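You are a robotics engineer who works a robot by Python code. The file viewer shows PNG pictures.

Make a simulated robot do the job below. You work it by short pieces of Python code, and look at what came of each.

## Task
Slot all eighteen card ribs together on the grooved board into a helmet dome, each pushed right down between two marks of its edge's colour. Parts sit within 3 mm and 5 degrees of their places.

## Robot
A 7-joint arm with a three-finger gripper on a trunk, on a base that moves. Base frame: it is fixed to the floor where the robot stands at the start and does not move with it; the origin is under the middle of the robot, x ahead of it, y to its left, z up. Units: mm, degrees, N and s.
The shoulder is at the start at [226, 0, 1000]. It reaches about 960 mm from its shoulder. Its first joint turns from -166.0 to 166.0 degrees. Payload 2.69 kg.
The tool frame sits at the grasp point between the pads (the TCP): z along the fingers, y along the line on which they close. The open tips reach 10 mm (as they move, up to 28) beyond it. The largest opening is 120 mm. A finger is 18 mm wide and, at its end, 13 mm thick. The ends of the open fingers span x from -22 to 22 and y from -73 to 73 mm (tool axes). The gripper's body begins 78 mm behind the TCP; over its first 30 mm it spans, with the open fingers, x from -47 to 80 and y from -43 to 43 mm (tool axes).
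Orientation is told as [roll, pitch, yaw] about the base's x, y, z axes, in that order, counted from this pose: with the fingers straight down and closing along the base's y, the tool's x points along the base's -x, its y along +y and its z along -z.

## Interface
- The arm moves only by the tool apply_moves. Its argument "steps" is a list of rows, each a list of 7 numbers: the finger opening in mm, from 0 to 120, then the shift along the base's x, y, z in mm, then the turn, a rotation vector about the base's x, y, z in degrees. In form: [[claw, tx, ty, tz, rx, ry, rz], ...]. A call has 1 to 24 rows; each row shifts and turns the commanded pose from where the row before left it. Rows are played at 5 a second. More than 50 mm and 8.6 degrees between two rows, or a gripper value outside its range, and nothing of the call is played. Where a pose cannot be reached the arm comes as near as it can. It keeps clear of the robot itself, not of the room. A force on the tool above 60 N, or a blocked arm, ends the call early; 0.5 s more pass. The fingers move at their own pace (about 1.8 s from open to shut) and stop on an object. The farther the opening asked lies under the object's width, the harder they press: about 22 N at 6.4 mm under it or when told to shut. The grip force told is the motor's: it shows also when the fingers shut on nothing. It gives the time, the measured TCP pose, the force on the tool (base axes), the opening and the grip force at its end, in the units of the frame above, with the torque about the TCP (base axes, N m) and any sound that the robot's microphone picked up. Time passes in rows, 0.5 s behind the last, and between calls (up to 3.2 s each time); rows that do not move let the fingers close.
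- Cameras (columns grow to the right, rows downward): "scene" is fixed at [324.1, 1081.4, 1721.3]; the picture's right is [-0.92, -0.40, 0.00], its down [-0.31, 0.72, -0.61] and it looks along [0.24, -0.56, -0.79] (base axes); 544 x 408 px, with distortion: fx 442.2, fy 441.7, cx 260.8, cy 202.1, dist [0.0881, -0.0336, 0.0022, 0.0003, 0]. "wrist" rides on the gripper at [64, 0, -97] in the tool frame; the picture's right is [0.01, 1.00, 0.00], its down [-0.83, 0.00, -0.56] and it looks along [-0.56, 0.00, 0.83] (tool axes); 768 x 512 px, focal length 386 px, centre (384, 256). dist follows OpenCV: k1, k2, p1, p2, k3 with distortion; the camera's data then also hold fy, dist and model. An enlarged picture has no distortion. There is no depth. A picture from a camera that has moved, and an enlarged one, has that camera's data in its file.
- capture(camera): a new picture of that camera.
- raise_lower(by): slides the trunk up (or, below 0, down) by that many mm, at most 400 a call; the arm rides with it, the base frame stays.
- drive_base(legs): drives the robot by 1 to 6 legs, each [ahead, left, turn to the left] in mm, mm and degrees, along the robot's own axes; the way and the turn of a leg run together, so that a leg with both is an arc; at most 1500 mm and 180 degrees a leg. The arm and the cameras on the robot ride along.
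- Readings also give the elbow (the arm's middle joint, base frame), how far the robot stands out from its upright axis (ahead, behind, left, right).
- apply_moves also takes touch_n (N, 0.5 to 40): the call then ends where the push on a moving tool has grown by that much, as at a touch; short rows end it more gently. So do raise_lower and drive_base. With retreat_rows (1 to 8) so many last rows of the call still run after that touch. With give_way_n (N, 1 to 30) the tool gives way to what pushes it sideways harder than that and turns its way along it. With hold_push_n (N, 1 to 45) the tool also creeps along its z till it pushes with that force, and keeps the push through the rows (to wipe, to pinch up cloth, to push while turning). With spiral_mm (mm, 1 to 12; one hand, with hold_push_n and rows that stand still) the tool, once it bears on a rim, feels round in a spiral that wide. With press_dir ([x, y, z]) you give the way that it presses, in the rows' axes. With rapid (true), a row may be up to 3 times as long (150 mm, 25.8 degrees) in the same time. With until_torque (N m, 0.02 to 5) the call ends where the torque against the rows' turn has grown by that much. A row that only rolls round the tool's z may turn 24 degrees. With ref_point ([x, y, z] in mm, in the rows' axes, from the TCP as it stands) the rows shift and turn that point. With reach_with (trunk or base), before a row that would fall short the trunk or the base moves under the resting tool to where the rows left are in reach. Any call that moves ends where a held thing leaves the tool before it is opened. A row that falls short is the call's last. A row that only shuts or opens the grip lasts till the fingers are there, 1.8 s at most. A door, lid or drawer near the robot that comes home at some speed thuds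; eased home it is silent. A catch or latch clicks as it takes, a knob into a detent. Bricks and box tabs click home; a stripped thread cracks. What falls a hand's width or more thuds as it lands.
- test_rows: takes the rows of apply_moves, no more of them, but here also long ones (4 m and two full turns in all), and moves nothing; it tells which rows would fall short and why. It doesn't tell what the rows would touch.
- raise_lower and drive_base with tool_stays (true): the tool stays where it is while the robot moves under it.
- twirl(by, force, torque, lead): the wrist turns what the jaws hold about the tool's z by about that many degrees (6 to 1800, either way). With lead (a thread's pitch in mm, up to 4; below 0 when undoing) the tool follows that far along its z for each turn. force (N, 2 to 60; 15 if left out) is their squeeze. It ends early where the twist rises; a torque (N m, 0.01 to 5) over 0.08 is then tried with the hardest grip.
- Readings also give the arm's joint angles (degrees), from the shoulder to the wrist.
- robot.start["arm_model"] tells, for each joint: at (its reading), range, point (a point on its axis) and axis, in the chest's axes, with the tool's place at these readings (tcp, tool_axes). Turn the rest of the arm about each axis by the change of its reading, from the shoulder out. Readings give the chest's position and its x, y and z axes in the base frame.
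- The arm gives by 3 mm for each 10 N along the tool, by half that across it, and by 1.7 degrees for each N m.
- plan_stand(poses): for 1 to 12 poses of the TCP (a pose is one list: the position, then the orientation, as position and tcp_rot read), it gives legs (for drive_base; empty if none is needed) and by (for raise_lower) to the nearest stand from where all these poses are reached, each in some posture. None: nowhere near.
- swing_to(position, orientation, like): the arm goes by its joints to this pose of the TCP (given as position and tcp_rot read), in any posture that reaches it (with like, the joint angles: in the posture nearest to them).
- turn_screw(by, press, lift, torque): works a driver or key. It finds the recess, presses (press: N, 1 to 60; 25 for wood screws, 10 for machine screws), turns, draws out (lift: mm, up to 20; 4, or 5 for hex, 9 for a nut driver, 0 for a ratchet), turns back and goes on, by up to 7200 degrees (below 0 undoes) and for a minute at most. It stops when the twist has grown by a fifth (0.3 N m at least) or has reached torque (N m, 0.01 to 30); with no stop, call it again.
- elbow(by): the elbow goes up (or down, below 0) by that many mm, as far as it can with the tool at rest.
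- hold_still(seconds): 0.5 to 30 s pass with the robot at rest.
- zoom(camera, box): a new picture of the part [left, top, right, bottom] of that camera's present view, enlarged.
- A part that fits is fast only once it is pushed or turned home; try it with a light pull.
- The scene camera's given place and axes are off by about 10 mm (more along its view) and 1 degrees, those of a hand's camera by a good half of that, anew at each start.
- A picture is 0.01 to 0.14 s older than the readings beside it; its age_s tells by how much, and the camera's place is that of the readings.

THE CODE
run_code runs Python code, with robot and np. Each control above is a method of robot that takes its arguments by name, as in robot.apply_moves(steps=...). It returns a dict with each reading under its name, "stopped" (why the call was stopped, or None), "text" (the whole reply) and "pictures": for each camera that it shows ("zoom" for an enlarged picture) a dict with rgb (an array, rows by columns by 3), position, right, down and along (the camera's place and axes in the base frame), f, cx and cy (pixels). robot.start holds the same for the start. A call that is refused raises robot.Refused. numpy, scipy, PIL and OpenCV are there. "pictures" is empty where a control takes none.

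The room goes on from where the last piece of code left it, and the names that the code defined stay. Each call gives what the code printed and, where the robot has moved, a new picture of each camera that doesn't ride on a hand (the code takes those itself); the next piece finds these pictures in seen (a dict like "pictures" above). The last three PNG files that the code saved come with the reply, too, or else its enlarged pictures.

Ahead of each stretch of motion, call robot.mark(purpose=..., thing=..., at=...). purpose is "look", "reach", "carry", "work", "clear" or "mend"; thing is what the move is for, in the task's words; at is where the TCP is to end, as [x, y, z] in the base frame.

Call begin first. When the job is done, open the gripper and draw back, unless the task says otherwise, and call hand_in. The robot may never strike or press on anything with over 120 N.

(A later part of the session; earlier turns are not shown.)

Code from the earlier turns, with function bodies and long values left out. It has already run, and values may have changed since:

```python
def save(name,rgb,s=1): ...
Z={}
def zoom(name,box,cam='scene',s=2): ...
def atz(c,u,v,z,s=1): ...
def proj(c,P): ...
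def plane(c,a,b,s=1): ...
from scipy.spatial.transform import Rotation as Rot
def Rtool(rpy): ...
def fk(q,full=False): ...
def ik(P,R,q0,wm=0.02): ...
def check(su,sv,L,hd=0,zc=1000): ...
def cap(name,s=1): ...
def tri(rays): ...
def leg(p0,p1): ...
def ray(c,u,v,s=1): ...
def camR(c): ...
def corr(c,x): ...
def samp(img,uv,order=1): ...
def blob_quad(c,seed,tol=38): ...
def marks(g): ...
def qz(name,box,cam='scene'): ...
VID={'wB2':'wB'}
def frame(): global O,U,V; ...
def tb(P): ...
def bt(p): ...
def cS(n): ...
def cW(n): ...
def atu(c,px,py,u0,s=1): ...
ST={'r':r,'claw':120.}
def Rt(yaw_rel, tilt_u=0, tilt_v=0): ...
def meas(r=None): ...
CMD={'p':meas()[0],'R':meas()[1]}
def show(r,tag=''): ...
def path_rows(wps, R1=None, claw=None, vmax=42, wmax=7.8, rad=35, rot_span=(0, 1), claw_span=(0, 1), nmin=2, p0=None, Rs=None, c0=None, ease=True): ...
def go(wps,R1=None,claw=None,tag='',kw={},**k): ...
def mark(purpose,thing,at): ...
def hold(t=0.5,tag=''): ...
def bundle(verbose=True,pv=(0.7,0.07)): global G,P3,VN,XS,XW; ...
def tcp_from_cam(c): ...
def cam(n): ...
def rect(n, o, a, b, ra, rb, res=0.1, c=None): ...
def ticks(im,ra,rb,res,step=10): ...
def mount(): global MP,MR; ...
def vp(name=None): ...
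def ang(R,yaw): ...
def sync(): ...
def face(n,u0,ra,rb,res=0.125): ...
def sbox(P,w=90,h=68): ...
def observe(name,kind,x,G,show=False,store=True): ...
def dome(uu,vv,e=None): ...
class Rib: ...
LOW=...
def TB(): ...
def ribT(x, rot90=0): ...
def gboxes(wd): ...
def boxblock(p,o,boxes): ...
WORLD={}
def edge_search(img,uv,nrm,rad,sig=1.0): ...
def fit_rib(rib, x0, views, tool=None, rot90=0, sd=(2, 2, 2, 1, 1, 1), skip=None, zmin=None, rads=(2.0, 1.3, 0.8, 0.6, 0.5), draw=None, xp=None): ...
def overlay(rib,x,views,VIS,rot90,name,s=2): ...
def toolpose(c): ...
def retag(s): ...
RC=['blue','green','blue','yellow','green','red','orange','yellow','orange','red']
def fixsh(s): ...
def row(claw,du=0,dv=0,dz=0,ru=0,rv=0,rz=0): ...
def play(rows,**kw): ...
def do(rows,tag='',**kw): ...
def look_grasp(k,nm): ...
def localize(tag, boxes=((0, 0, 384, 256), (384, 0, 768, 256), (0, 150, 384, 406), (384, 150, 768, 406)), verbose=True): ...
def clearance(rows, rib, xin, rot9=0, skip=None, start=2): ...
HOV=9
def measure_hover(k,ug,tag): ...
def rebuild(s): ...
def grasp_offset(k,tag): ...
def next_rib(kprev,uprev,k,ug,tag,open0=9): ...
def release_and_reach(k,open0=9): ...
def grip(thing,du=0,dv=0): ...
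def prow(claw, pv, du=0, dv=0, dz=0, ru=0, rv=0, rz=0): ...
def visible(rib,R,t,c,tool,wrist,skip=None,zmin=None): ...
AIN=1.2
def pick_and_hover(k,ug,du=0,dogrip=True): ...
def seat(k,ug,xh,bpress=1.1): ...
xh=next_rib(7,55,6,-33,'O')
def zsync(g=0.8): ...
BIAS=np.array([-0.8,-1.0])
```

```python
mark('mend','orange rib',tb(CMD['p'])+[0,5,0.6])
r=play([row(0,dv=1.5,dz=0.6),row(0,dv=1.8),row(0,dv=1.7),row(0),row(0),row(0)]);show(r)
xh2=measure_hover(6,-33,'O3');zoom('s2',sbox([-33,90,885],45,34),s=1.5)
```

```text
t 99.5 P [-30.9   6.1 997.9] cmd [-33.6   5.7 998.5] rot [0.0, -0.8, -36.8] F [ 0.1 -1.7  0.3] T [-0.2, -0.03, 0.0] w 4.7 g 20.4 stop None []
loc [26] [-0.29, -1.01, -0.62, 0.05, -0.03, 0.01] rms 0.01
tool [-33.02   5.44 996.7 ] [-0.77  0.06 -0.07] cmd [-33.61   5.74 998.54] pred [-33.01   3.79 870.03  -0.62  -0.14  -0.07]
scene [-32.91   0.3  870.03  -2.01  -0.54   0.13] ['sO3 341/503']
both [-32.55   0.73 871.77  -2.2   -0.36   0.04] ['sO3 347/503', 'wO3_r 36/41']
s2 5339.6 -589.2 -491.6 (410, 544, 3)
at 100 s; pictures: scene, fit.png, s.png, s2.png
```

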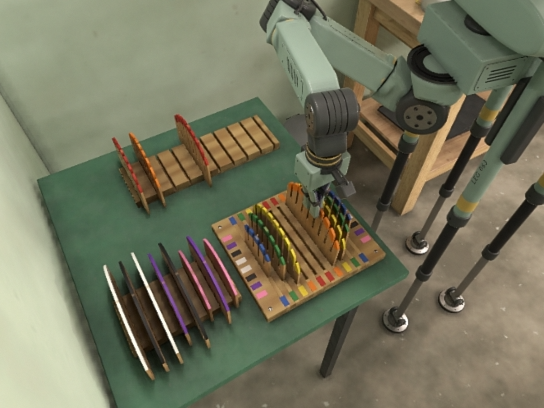

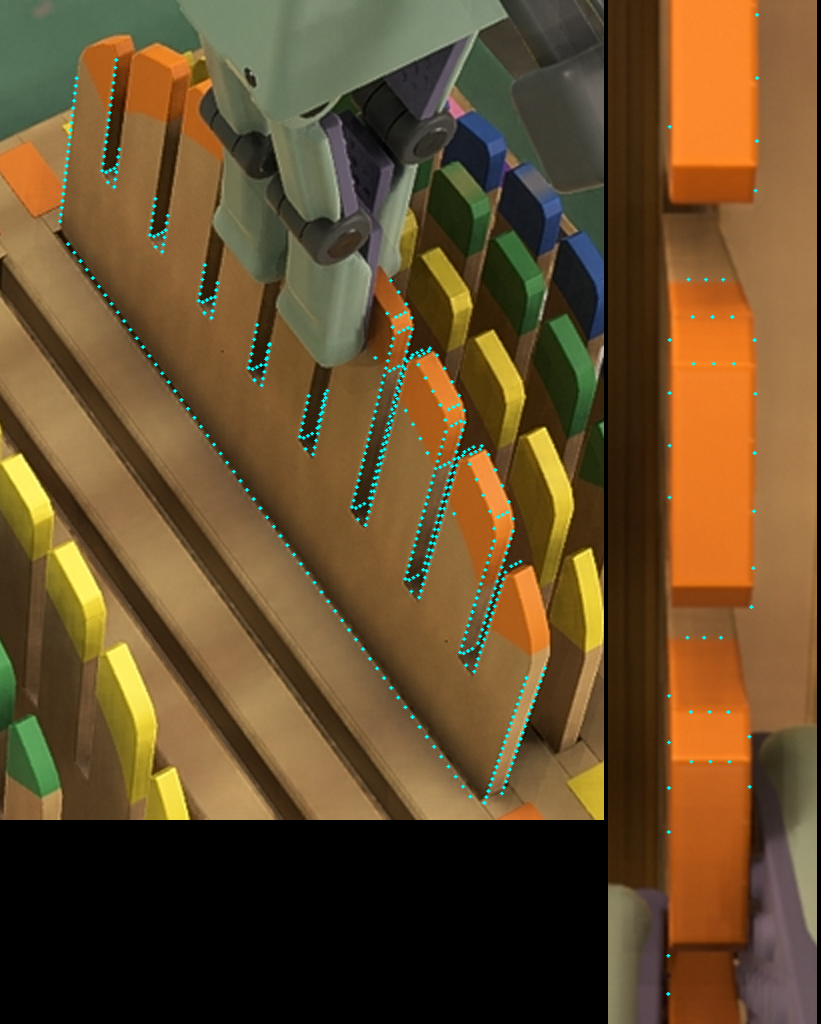

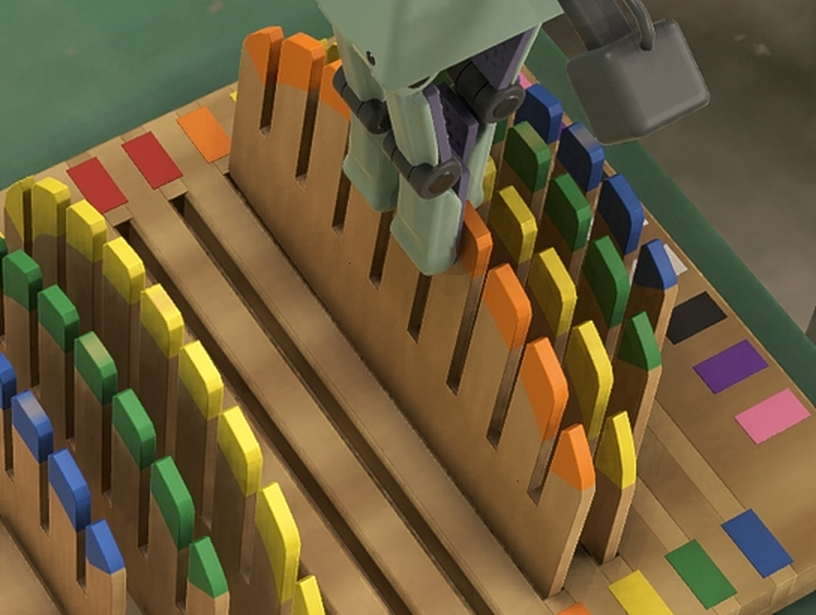

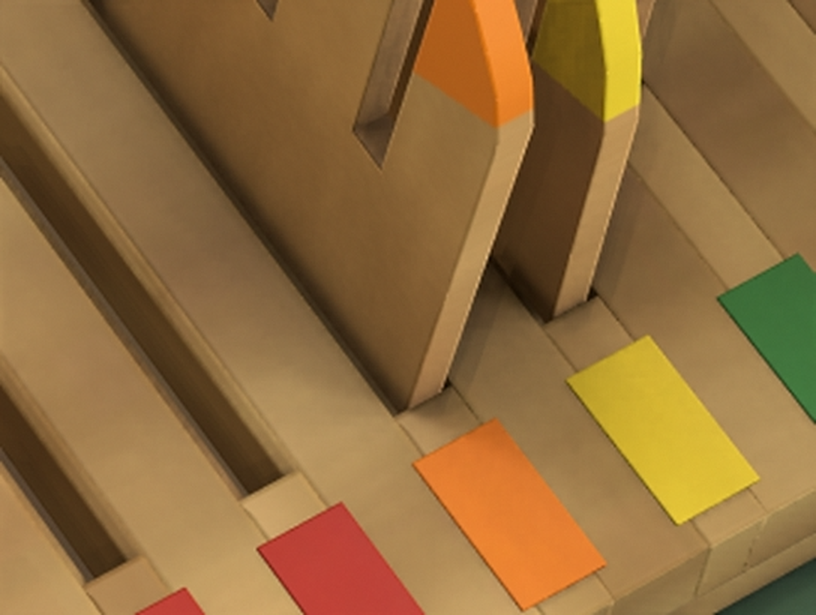

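```python
b=[0,90,-125]
mark('mend','orange rib',tb(CMD['p'])+[0,-5,-10.5])
rows=[prow(0,b,ru=0.65,dv=0.15)]*3+[row(0,dz=-2,dv=-0.3),row(0,dz=-2,dv=-0.7),row(0,dz=-1.5,dv=-0.6)]+[row(0,dz=-1.5)]*5
z0=(ST['r']['position'][2]+vp()[0][2])/2
r=play(rows,touch_n=7);show(r,'seat');print(z0-(ST['r']['position'][2]+vp()[0][2])/2)
xh3=measure_hover(6,-33,'O4')
```

```text
seat t 102.2 P [-31.    0.3 987.9] cmd [-33.6   0.4 987.5] rot [-0.2, 1.9, -36.7] F [ 1.1 -0.8  0.7] T [0.02, -0.04, -0.04] w 4.7 g 21.1 stop stopped in row 11: the force on the tool changed by as much as was asked; the commanded pose now lies on the row's line, as far along as the tool got []
9.855648984609047
loc [26] [-0.49, -0.72, -0.65, 0.04, -0.04, 0.0] rms 0.01
tool [-32.67  -0.07 987.24] [2.05 0.21 0.05] cmd [-33.61   0.36 987.51] pred [-33.     4.44 860.56   2.2    0.01   0.05]
scene [-33.21   0.37 860.57   0.28  -0.14   0.06] ['sO4 332/493']
both [-32.71   0.99 861.64   0.35  -0.17  -0.01] ['sO4 329/485', 'wO4_r 26/43']
at 102 s; pictures: scene, fit.png, s.png
```

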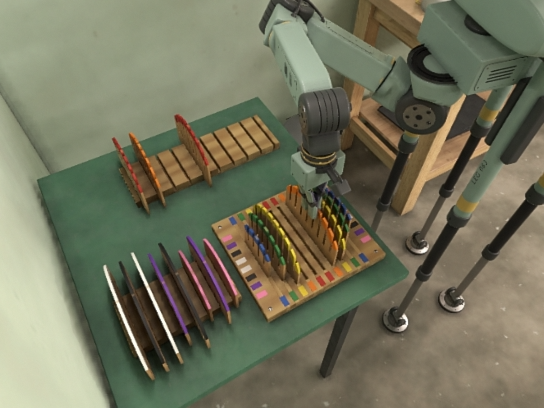

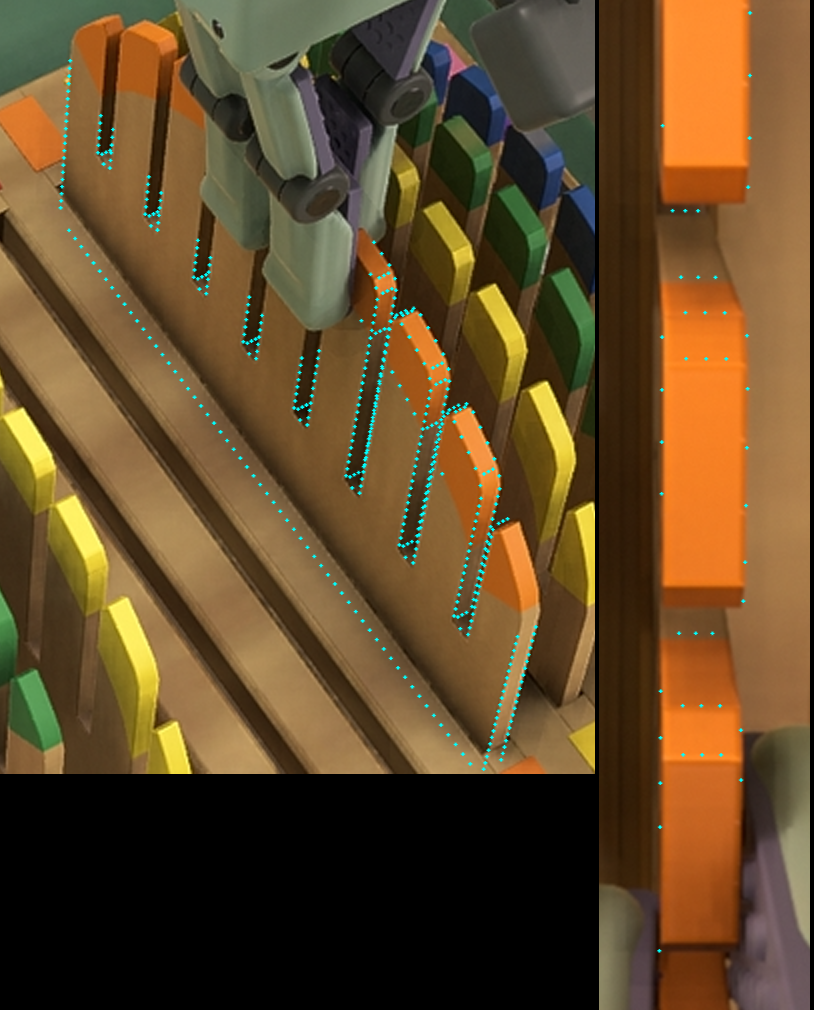

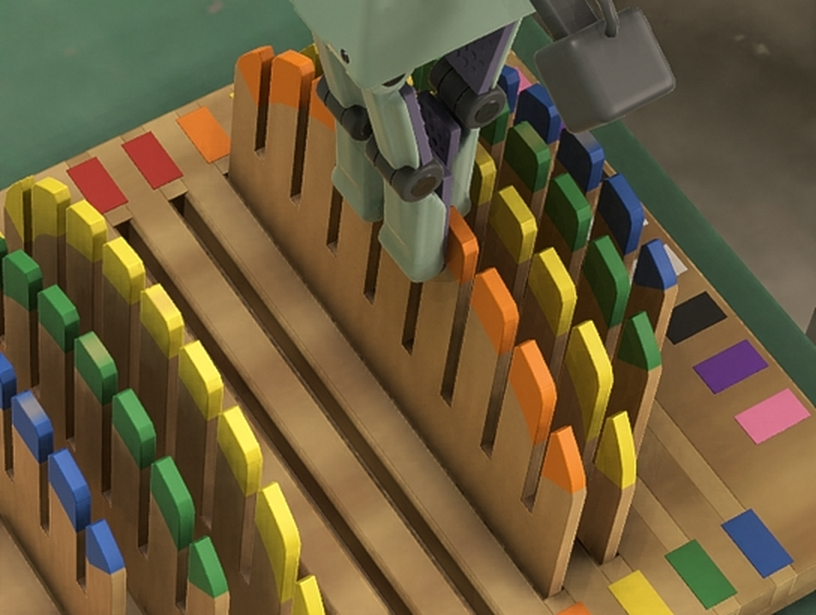

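```python
def seat(k,ug,xh,bpress=1.9):
    rib=LOW[RC[k]];p=tb(CMD['p']);du=ug-xh[0];dv=-AIN-xh[1];assert abs(du)<3 and abs(dv)<3.5
    rv,rz=[-a if abs(a)>0.15 else 0 for a in xh[4:6]];H=rib.H+2;th=max(-xh[3],1.8);ru=-th-xh[3];assert th<2.8 and abs(ru)<1
    low=xh[2]-np.radians(th)*rib.L-874.4;dep=xh[2]-861.2;mark('carry',RC[k]+' rib',[p[0]+du,p[1]+dv+np.radians(xh[3])*H+AIN,p[2]-dep])
    d1=low+3.2;b=[0,rib.L-np.radians(th)*H,-H+1];z0=(ST['r']['position'][2]+vp()[0][2])/2
    rows=[prow(0,[0,0,-H],du,dv,-d1*0.25,ru=ru,rv=rv,rz=rz),row(0,dz=-d1*0.4),row(0,dz=-d1*0.35),row(0,dv=(AIN+bpress)/2),row(0,dv=(AIN+bpress)/2),row(0),row(0)]
    r=play(rows,touch_n=6);show(r,'corner');assert not r['stopped']
    tu=np.array(r['torque'])@U;fv=tu/(H/1000);print('bearing',round(-fv,1))
    extra=0 if fv<-1.0 else (0.6 if fv<-0.45 else 1.3);back=max(0,-fv)*0.55+extra*0.7+0.4
    rows=([row(0,dv=extra)] if extra else [])+[prow(0,b,ru=th/3,dz=-0.3)]*3+[row(0,dz=-2.2),row(0,dz=-2.3,dv=-back/2),row(0,dz=-2,dv=-back/2)]+[row(0,dz=-1.5)]*6
    r=play(rows,touch_n=7);show(r,'seat');wd=z0-(ST['r']['position'][2]+vp()[0][2])/2;print('went down',round(wd,1),'of',round(dep,1))
    assert r['stopped'] and abs(wd-dep)<2.6
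    return r
TH=2.1
xh=next_rib(6,-33,8,33,'P')
```

```text
let go t 103.4 P [ -33.6    1.5 1015.9] cmd [ -33.6    0.4 1015.5] rot [0.4, 1.8, -36.7] F [1.5 0.4 0.1] T [-0.0, 0.02, 0.02] w 7.9 g 0.1 stop None []
dz -0.1
at grasp t 106.5 P [ 216.  -329.4  986.3] cmd [ 214.3 -330.6  986.5] rot [-0.3, 0.2, -36.7] F [ 0.4 -0.2  0.7] T [-0.03, -0.02, 0.04] w 17.2 g 0.0 stop None []
placed [-31.56, 2.18, 863.65, 0.37, -0.24, -0.14] ['sPp 549/712']
rib [ 216.3 -330.3  858.5    0.    -0.5    0.1] ['wPg 67/89'] tool [ 215.5 -329.4  984.6] off u -0.12 v -0.88
grip t 107.6 P [ 216.  -329.4  986.2] cmd [ 214.3 -330.6  986.5] rot [-0.3, 0.2, -36.7] F [-0.5 -0.2 -0.4] T [0.03, -0.02, -0.01] w 4.7 g 20.4 stop None []
lift 150 rows 17 clear (np.float64(17.0), 12, 'L7')
hover t 111.4 P [  33.9    5.1 1010.1] cmd [  32.2    2.5 1010.9] rot [-0.3, -2.1, -36.7] F [0.2 0.2 0.3] T [-0.01, -0.02, 0.04] w 4.7 g 20.9 stop None []
loc [34] [-1.59, -0.12, 0.4, -0.0, -0.06, -0.03] rms 0.01
tool [  32.96    4.1  1008.99] [-2.07  0.37  0.15] cmd [  32.2     2.46 1010.88] pred [ 32.29  -0.4  882.31  -1.92   0.17   0.15]
scene [ 32.32  -1.21 882.31  -2.11  -0.17   0.16] ['sP 254/344']
both [ 32.71  -0.61 883.71  -2.13  -0.12   0.09] ['sP 261/346', 'wP_r 21/43']
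at 111 s; pictures: scene, wPg.png, fit.png, s.png
```

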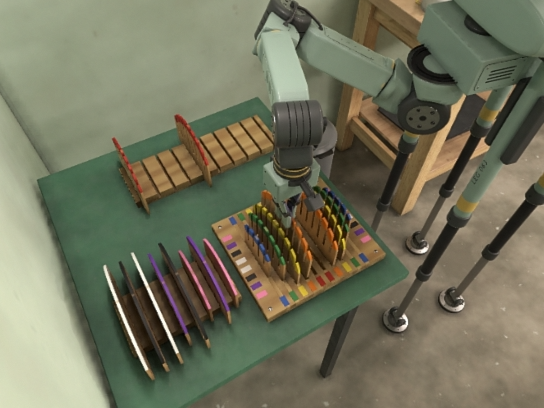

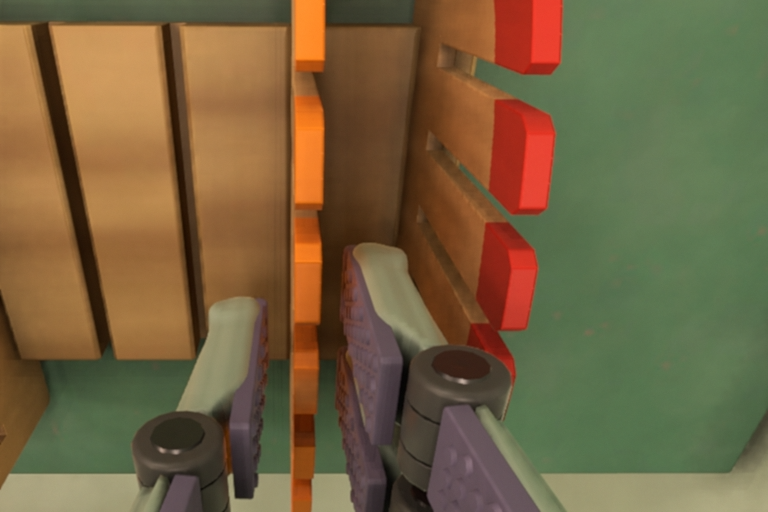

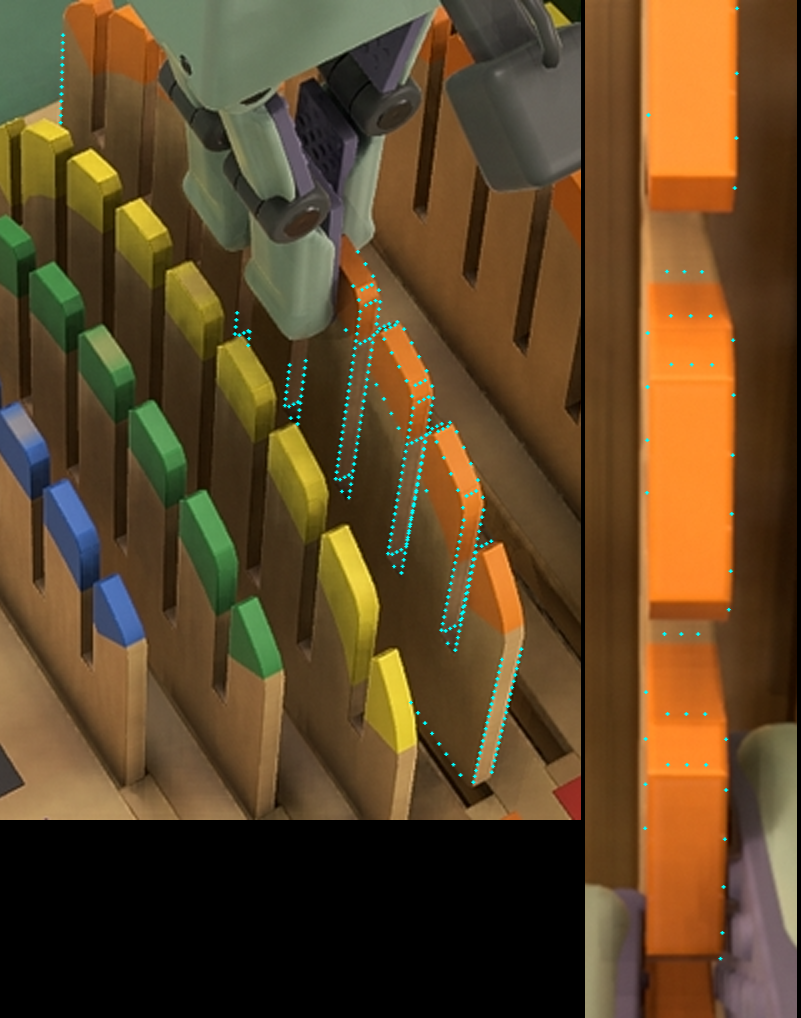

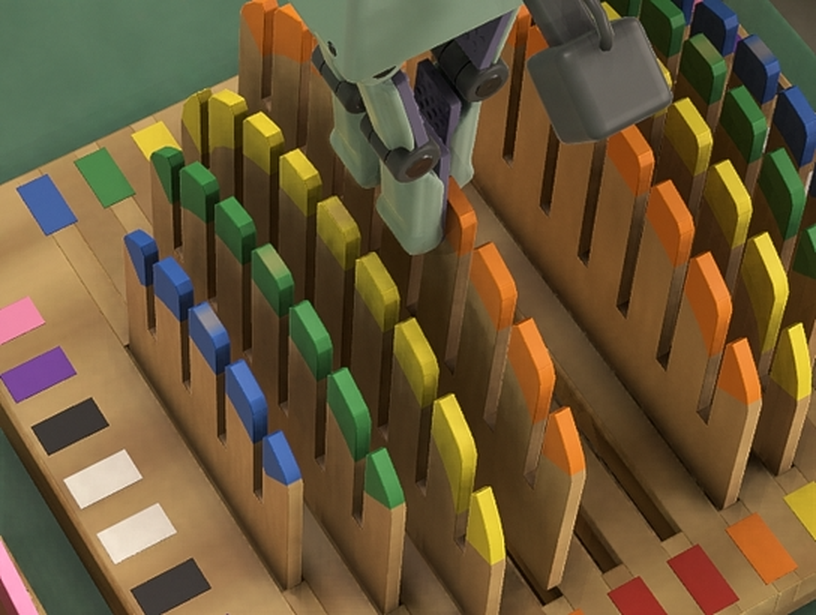

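```python
seat(8,33,xh);xh=next_rib(8,33,5,-11,'Q')
```

```text
corner t 112.9 P [  34.1    6.6 1001.2] cmd [  32.5    5.  1001.9] rot [-0.3, -2.1, -36.7] F [-0.1 -0.4  0.6] T [-0.01, -0.01, -0.02] w 4.7 g 20.6 stop None []
bearing 0.1
seat t 115.8 P [ 33.9   1.4 988.4] cmd [ 32.5   0.3 988. ] rot [-0.4, 0.1, -36.6] F [ 0.4 -0.5  0.4] T [-0.03, -0.06, -0.02] w 4.7 g 20.9 stop stopped in row 12: the force on the tool changed by as much as was asked; the commanded pose now lies on the row's line, as far along as the tool got []
went down 21.8 of 22.5
let go t 117.1 P [  34.7    2.2 1015.8] cmd [  32.5    0.3 1016. ] rot [-0.4, 0.1, -36.6] F [-0.9  0.4 -0.8] T [-0.01, -0.01, 0.0] w 8.2 g 0.0 stop None []
dz -0.1
at grasp t 120.0 P [  95.9 -330.   988. ] cmd [  94.5 -330.6  989. ] rot [0.1, 0.0, -36.6] F [ 0.7 -0.9 -0.7] T [0.02, 0.01, -0.01] w 17.9 g 0.0 stop None []
placed [32.93, 0.58, 862.46, -0.17, 0.16, 0.1] ['sQp 355/551']
rib [  97.6 -330.1  859.1    0.1   -0.6    0.1] ['wQg 76/89'] tool [  95.7 -330.3  988.1] off u 0.79 v 0.23
grip t 120.7 P [  97.4 -330.2  988.3] cmd [  95.7 -330.6  989. ] rot [0.1, 0.0, -36.6] F [-0.2 -0.3 -0.8] T [0.02, -0.02, 0.06] w 5.3 g 16.8 stop None []
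grip t 121.2 P [  97.4 -330.2  988.3] cmd [  95.7 -330.6  989. ] rot [0.1, 0.0, -36.6] F [-0.6 -0.5  0.9] T [0.02, 0.01, 0.01] w 5.3 g 20.7 stop None []
lift 130 rows 15 clear (np.float64(15.4), 9, 'L6')
hover t 124.7 P [ -10.5    3.  1011.8] cmd [ -11.8    2.6 1013.4] rot [-0.1, -2.4, -36.8] F [ 0.2  0.3 -0.6] T [0.01, 0.02, -0.02] w 4.8 g 21.0 stop None []
loc [26] [-0.11, -0.22, -0.19, 0.02, -0.01, 0.0] rms 0.0
tool [ -11.34    2.32 1011.38] [-2.22  0.02 -0.1 ] cmd [ -11.8     2.56 1013.37] pred [-11.23  -2.59 882.21  -2.07  -0.18  -0.1 ]
scene [-11.47  -2.06 882.22  -2.06  -0.05  -0.03] ['sQ 348/492']
both [-11.32  -1.81 882.55  -1.91  -0.1   -0.05] ['sQ 352/491', 'wQ_r 22/41']
at 125 s; pictures: scene, wQg.png, fit.png, s.png
```

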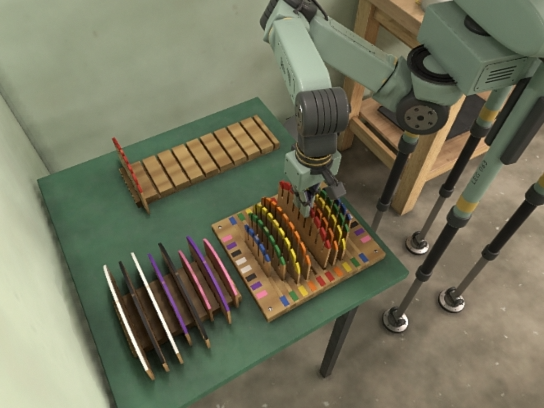

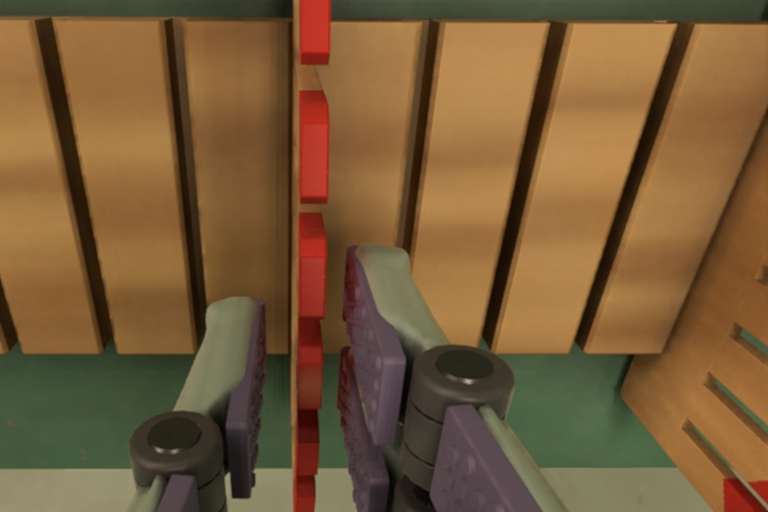

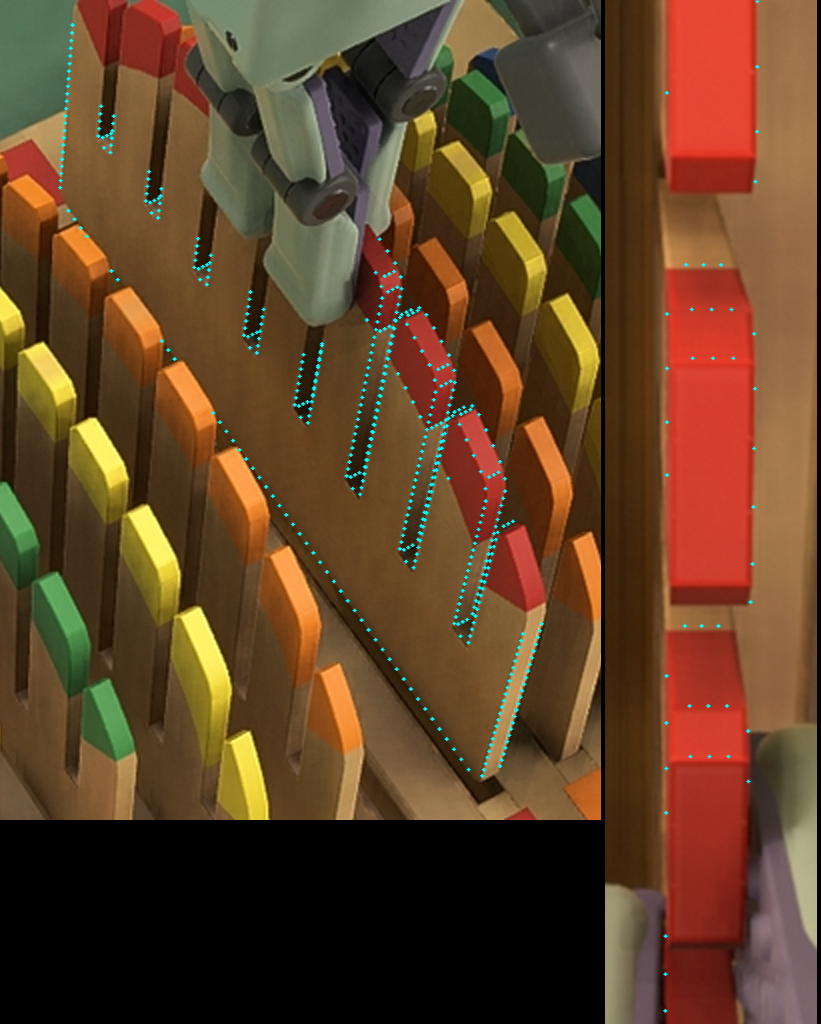

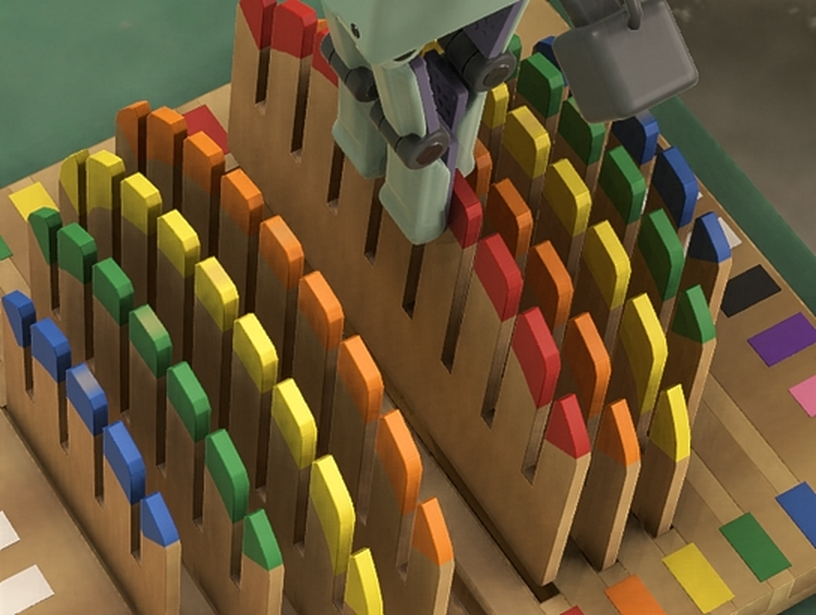

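```python
seat(5,-11,xh)
WORLD['L5']=(LOW['red'],np.array([-11,0,861.2,0,0,0.]),0)
p=tb(CMD['p']);mark('clear','placed red rib',[p[0],p[1],p[2]+52])
do([row(9),row(9),row(9,dz=10),row(9,dz=22),row(14,dz=20)],'let go');zsync()
b0=np.array(ST['r']['robot x, y, heading']);print(b0,tb([b0[0],b0[1],0]))
for nm,uv in dict(c1=(631,87),c2=(983,501),c3=(113,285)).items(): print(nm,tb(atz(cS('all'),*uv,853.3,2)))
c1,c2=[atz(cS('all'),*uv,853.3,2)[:2] for uv in [(631,87),(983,501)]]
obst={'bench':np.array([[224,-284.]]),'table':np.vstack([c1+(c2-c1)*t for t in np.linspace(0,1,40)])}
def sim(leg_,b0):
    out=[];x,y,h=b0
    for i in range(30):
        hm=np.radians(h+leg_[2]/60);x+=(leg_[0]*np.cos(hm)-leg_[1]*np.sin(hm))/30;y+=(leg_[0]*np.sin(hm)+leg_[1]*np.cos(hm))/30;h+=leg_[2]/30;out.append((x,y,h))
    return np.array(out)
def gaps(T):
    g={}
    for k,P in obst.items():
        g[k]=[]
        for x,y,h in T:
            a=np.radians(h);q=(P-[x,y])@np.array([[np.cos(a),-np.sin(a)],[np.sin(a),np.cos(a)]]);g[k].append((np.abs(q).max(1)-306).min())
    return g
for su,sv,hd in [(-505,-10,53.2),(-505,10,53.2),(-500,20,53.2),(-505,0,49),(-505,-20,47),(-505,30,53.2)]:
    P=bt([su,sv,0]);L=leg(b0,[P[0],P[1],hd]);g=gaps(sim(L,b0));print(su,sv,hd,np.round(L,1),np.round(g['bench'][::4]),round(min(g['bench'][3:])),round(min(g['table'])))
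```

```text
corner t 126.2 P [  -9.8    6.9 1005.4] cmd [ -11.5    6.3 1005.2] rot [-0.1, -2.8, -36.7] F [-0.  -2.1  0.1] T [-0.29, 0.01, 0.0] w 4.8 g 20.6 stop None []
bearing 2.3
seat t 129.1 P [-10.3   0.5 989.3] cmd [-11.5   0.4 989.5] rot [0.1, -0.4, -36.7] F [-0.2 -2.2  1.6] T [-0.12, 0.02, 0.02] w 4.8 g 20.6 stop stopped in row 12: the force on the tool changed by as much as was asked; the commanded pose now lies on the row's line, as far along as the tool got []
went down 22.0 of 21.4
let go t 130.5 P [  -9.7    2.2 1042.2] cmd [ -11.5    0.4 1041.5] rot [0.1, -0.2, -36.8] F [-0.2  0.4 -0.4] T [0.01, -0.0, -0.01] w 14.0 g 0.1 stop None []
[138.9  57.7  40.1] [-602.7  -35.4    0. ]
c1 [-173.8 -473.6  853.3]
c2 [-170.2  177.1  853.3]
c3 [ 452.9 -474.6  853.3]
-505 -10 53.2 [94.3 36.5 13.1] [10. 10.  9.  7.  5.  2. -2.  9.] -3 26
-505 10 53.2 [92.  56.4 13.1] [11. 13. 15. 16. 16. 16. 15. 13.] 13 26
-500 20 53.2 [95.9 66.9 13.1] [11. 15. 18. 20. 22. 23. 23. 23.] 14 21
-505 0 49 [91.3 49.8  8.9] [11. 14. 17. 19. 21. 23. 24. 25.] 13 15
-505 -20 47 [93.8 31.6  6.9] [11. 12. 13. 14. 15. 15. 15. 15.] 12 5
-505 30 53.2 [89.7 76.3 13.1] [12. 16. 21. 24. 27. 30. 31. 32.] 15 26
at 131 s; pictures: scene
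```

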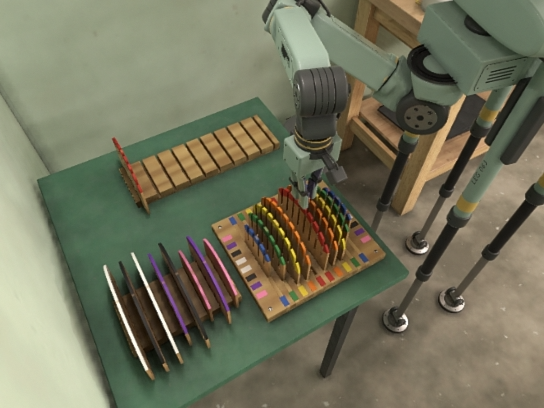

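```python
P=bt([-503,25,0]);L=leg(b0,[P[0],P[1],53.2])
mark('reach','stand nearer the table for the last red rib and the far rack',tb(CMD['p']))
r=robot.drive_base(legs=[L],tool_stays=True);ST['r']=r;print(r['text']);show(r)
p,R=sync();print(p,ang(R,-90).tolist())
tl=localize('R');print(tb(tl[0]),ang(tl[1],-90).tolist());cap('wR0')
```

```text
time_s: 133.7
position: [466.2, 553.9, 1041.9]
tcp_rot: [0.1, -0.4, -37.0]
ft_force: [-0.3, -0.2, -0.1]
torque: [0.0, -0.01, 0.01]
gripper_width: 14.0
grasp_force: 0.1
joint angles: [73.7, 103.8, -48.9, 130.0, -51.3, 109.9, -21.5]
elbow: [613.9, 256.8, 1137.3]
trunk travel left (down, up): [-605.0, 8.0]
robot x, y, heading: [148.5, 170.4, 53.0]
stands out: [543.0, 306.0, 306.0, 387.0]
chest position: [223.8, 273.8, 1027.5]
chest axes: [[0.5992, 0.8006, -0.0002], [-0.8006, 0.5992, 0.0], [0.0001, 0.0002, 1.0]]
stops so far: 2
 t 133.7 P [  -9.3   -0.7 1041.9] cmd [ -11.5    0.4 1042.2] rot [0.1, -0.4, -37.0] F [-0.3  0.1 -0.1] T [-0.01, -0.01, 0.01] w 14.0 g 0.1 stop None []
[ -10.1   -1.9 1041.8] [-0.34, -0.19, -0.12]
loc [26, 34] [0.08, -0.32, -0.55, 0.04, 0.0, 0.01] rms 0.0
[ -10.1   -1.2 1042. ] [-0.3, -0.2, -0.13]
at 134 s; pictures: scene, wR0.png
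```

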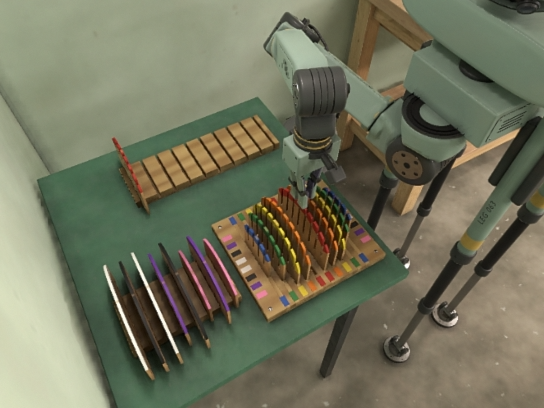

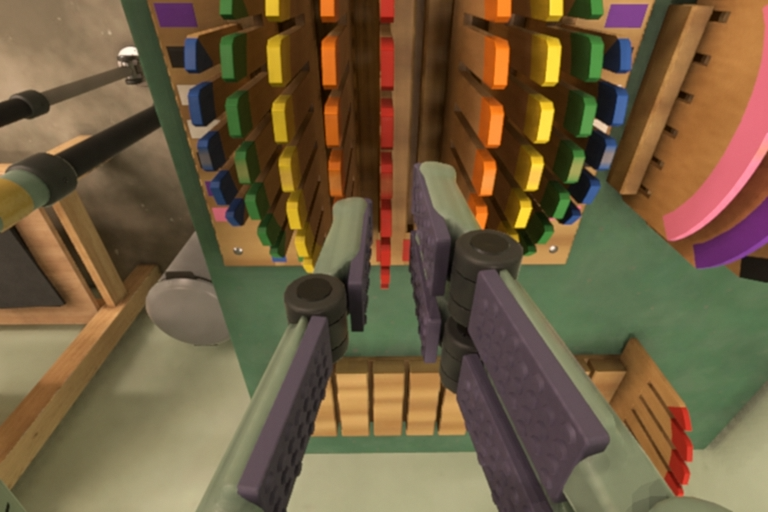

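```python
CMD['p']=CMD['p']+(-0.8)*U+0.5*V
rib,x,_=WORLD['L9'];p=tb(CMD['p']);tgt=np.array([x[0]-0.2,x[1]-0.3,x[2]+rib.H+2.2])
mark('reach','red rib',tgt)
r=go([[tgt[0],tgt[1],1035],tgt],Rt(-90),18,vmax=45,rad=[16],claw_span=(0.1,0.4),tag='at grasp');print(r['elbow'],r['joint angles'])
du=grasp_offset(9,'Sg');r=pick_and_hover(9,11,du if abs(du)>0.4 else 0);xh=measure_hover(9,11,'S')
```

```text
at grasp t 136.6 P [ 257.  -329.3  991.1] cmd [ 254.5 -330.6  989. ] rot [0.0, -0.1, -36.9] F [-0.3  0.4 -0.6] T [-0.01, -0.02, -0.05] w 17.4 g 0.0 stop None []
[633.7, 335.5, 1125.5] [61.9, 105.1, -81.6, 54.9, -82.3, 105.3, -94.9]
rib [ 257.4 -330.6  859.5    0.1   -0.8    0.1] ['wSg 66/91'] tool [ 256.2 -330.2  989.3] off u -0.4 v -0.32
grip t 137.8 P [ 257.  -329.1  991.2] cmd [ 254.5 -330.6  989. ] rot [0.1, -0.2, -36.9] F [ 0.1 -0.8 -0.4] T [-0.01, -0.01, 0.01] w 4.6 g 20.4 stop None []
lift 165 rows 18 clear (np.float64(16.4), 13, 'L5')
Traceback (most recent call last):
  File "code61", line 5, in <module>
    du=grasp_offset(9,'Sg');r=pick_and_hover(9,11,du if abs(du)>0.4 else 0);xh=measure_hover(9,11,'S')
                              ~~~~~~~~~~~~~~^^^^^^^^^^^^^^^^^^^^^^^^^^^^^^^
  File "code50", line 20, in pick_and_hover
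    t=robot.test_rows(steps=[[float(a) for a in q] for q in rows[:24]])['text'];assert 'every row' in t,t
                                                                                       ^^^^^^^^^^^^^^^^
AssertionError: would fall short: row 9, 10, 11, 12, 13 (row 9: the arm would meet the robot's body; short by 41.0 mm and 0.0 degrees; another posture of the arm reaches the last pose; with reach_with the robot looks for a place from which the rows are in reach)
at 138 s; pictures: scene, wSg.png
```

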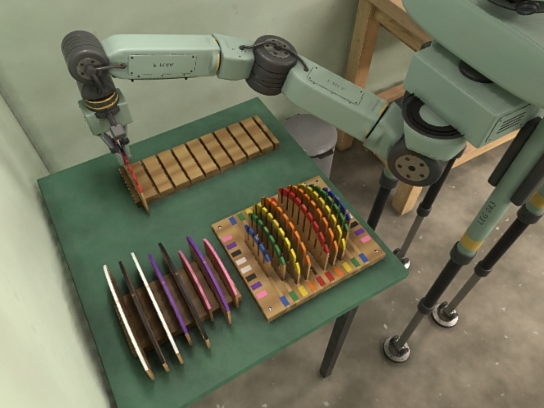

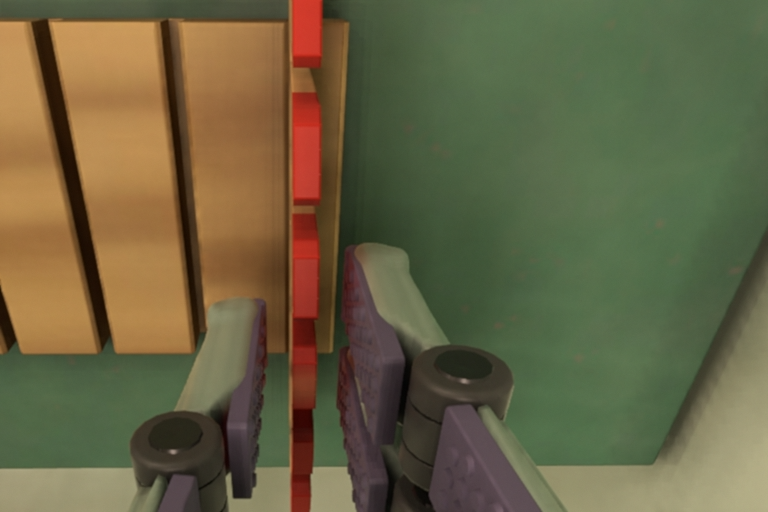

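```python
def test(wps,R1=None,**k):
    rows=path_rows([bt(w_) for w_ in wps],R1,None,vmax=60,wmax=14,**k); return robot.test_rows(steps=[[float(a) for a in q] for q in rows[:24]])['text'],len(rows)
for z in (1080,1100,1120,1140):
    for vv in (-77,0,77):
        print(z,vv,test([[250,-250,1060],[180,-50,z],[0,vv,z]],Rt(0)))
```

```text
1080 -77 ('every row is in reach', 11)
1080 0 ('every row is in reach', 11)
1080 77 ('every row is in reach', 12)
1100 -77 ('every row is in reach', 11)
1100 0 ('every row is in reach', 11)
1100 77 ('every row is in reach', 12)
1120 -77 ('every row is in reach', 11)
1120 0 ('every row is in reach', 11)
1120 77 ('every row is in reach', 12)
1140 -77 ("would fall short: row 9, 10, 11 (row 9: the arm would meet the robot's body; short by 12.0 mm and 2.0 degrees; another posture of the arm reaches the last pose; with reach_with the robot looks for a place from which the rows are in reach)", 11)
1140 0 ('every row is in reach', 12)
1140 77 ('every row is in reach', 12)
at 138 s; pictures: scene
```

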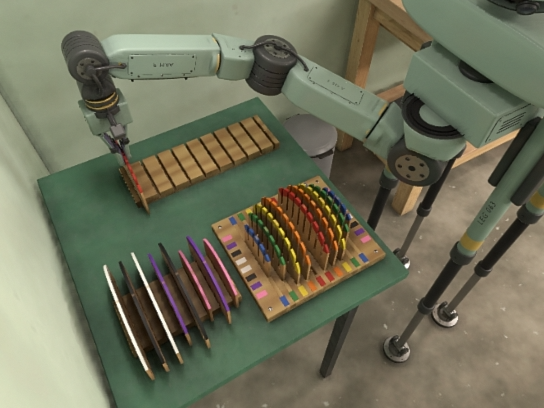

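```python
rib,x,_=WORLD['L9'];p=tb(CMD['p']);tgt=np.array([11+BIAS[0],BIAS[1]+0.5-AIN+np.radians(TH)*(rib.H+2),p[2]+(874.4+HOV-859.0)])
W=[[p[0],p[1],p[2]+48],[tgt[0],-300,p[2]+50],[tgt[0],tgt[1],p[2]+42],tgt]
rows=path_rows([bt(w_) for w_ in W],Rt(-90,-0.2-TH),0,vmax=42,rad=[22,75,14],rot_span=(0.2,0.9));cl=clearance(rows,rib,x,0,'L9');print(len(rows),cl)
t=robot.test_rows(steps=[[float(a) for a in q] for q in rows[:24]])['text'];print(t)
assert 'every row' in t and cl[0]>14
mark('carry','red rib',[11,0,tgt[2]-HOV-13]);r=do(rows,'hover');del WORLD['L9'];xh=measure_hover(9,11,'S')
```

```text
17 (np.float64(16.4), 10, 'L5')
every row is in reach
hover t 141.6 P [  11.7    4.4 1014.8] cmd [  10.2    3.1 1013.4] rot [-0.1, -2.4, -36.8] F [-0.2 -0.2 -0.8] T [-0.02, -0.01, 0.02] w 4.6 g 20.7 stop None []
loc [34] [-0.18, 0.3, 0.29, -0.02, -0.02, 0.0] rms 0.0
tool [  10.64    3.34 1013.94] [-2.42  0.17 -0.09] cmd [  10.2     3.06 1013.37] pred [ 10.41  -2.03 884.77  -2.27  -0.03  -0.09]
scene [ 10.28  -1.61 884.77  -1.96  -0.21  -0.01] ['sS 237/383']
both [ 10.64  -1.2  885.9   -2.03  -0.17  -0.04] ['sS 240/382', 'wS_r 30/39']
at 142 s; pictures: scene, fit.png, s.png
```

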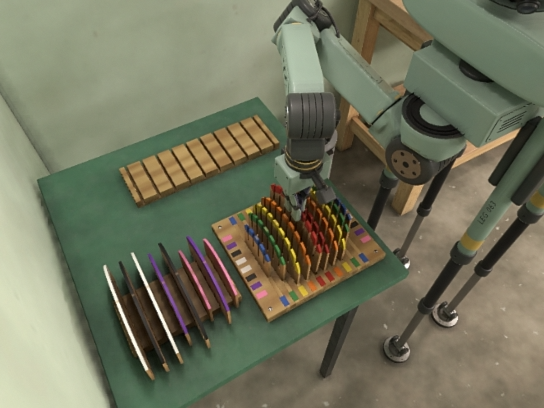

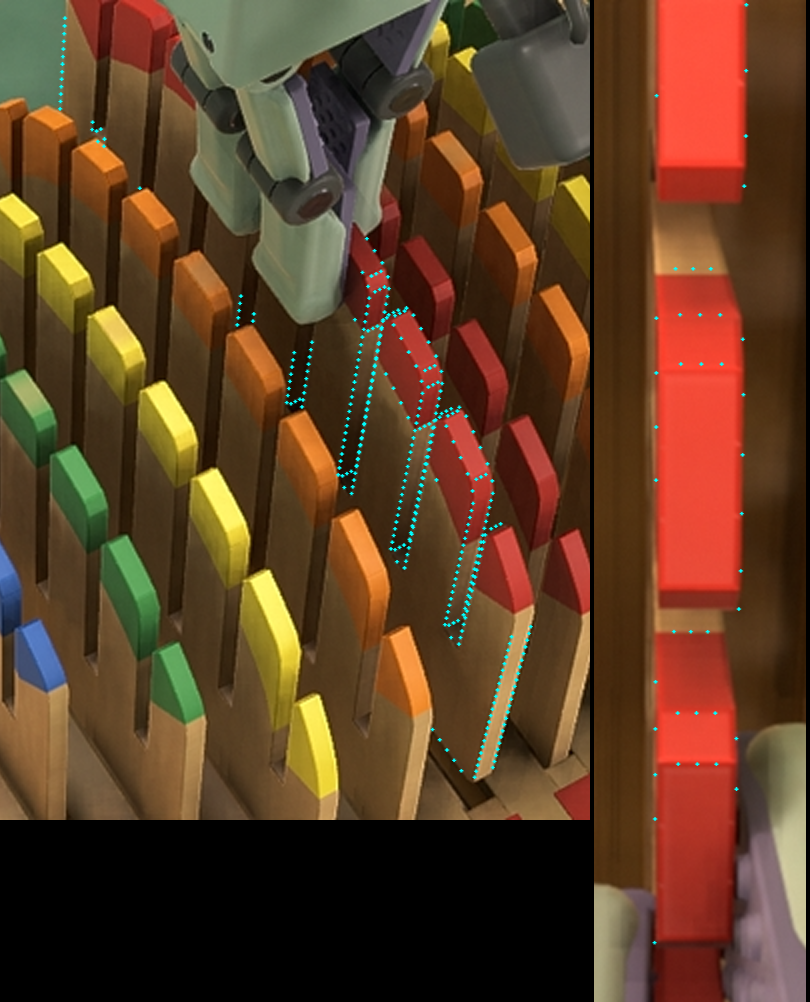

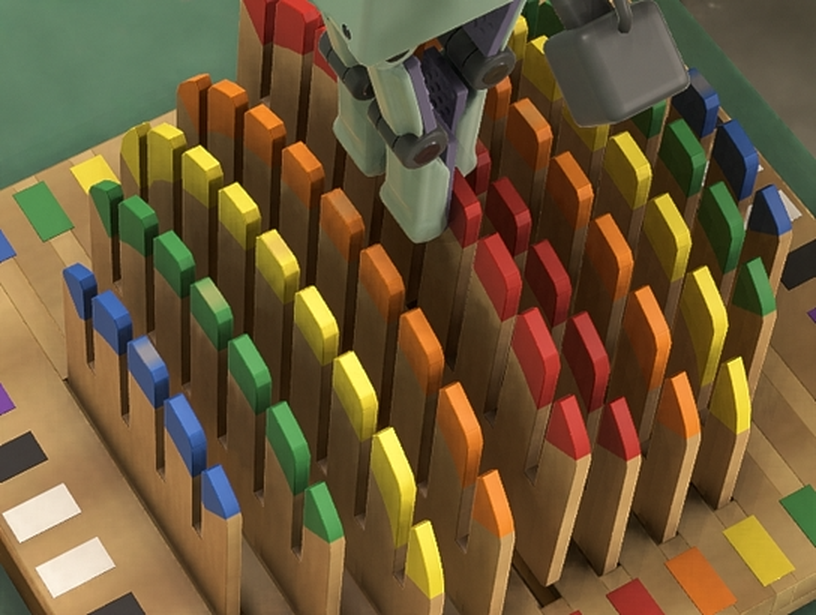

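```python
xh[2]=885.4;xh[0]=10.5;xh[1]=-1.4
seat(9,11,xh)
WORLD['L9']=(LOW['red'],np.array([11,0,861.2,0,0,0.]),0)
p=tb(CMD['p']);mark('clear','placed red rib',[p[0],p[1],p[2]+40])
do([row(9),row(9),row(9,dz=10),row(9,dz=18),row(9,dz=12)],'let go');zsync()
tl=localize('T');print(tb(tl[0]),ang(tl[1],-90).tolist())
zoom('wT1',[560,0,768,300],cam='wrist',s=1.5);VID['wT1']='wT';zoom('sT1',[140,228,250,352]);zoom('sT2',[95,245,205,385])
```

```text
corner t 143.1 P [  12.3    5.9 1004.6] cmd [  11.1    6.4 1002.5] rot [-0.1, -2.6, -36.9] F [ 0.5 -0.3  0.2] T [-0.04, -0.02, 0.01] w 4.6 g 20.3 stop None []
bearing 0.3
seat t 145.6 P [ 11.9   1.7 992.3] cmd [ 11.1   1.7 991.6] rot [-0.1, -0.6, -36.8] F [-1.3 -1.8  1.5] T [-0.1, 0.03, 0.02] w 4.6 g 20.4 stop stopped in row 10: the force on the tool changed by as much as was asked; the commanded pose now lies on the row's line, as far along as the tool got []
went down 22.8 of 24.2
let go t 147.0 P [  11.6    2.2 1031.2] cmd [  11.1    1.7 1031.6] rot [-0.5, -0.3, -36.8] F [0.4 0.5 0.4] T [0.04, 0.02, -0.04] w 8.0 g 0.0 stop None []
loc [26, 34] [-0.85, -0.7, -0.26, 0.04, -0.07, -0.0] rms 0.01
[  10.9    1.5 1031.3] [-0.27, 0.58, -0.06]
wT1 658.5 112.6 436.9 (512, 768, 3)
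sT1 1476.3 490.1 -85.8 (410, 544, 3)
sT2 1315.1 597.2 -125.8 (410, 544, 3)
at 147 s; pictures: scene, wT1.png, sT1.png, sT2.png
```

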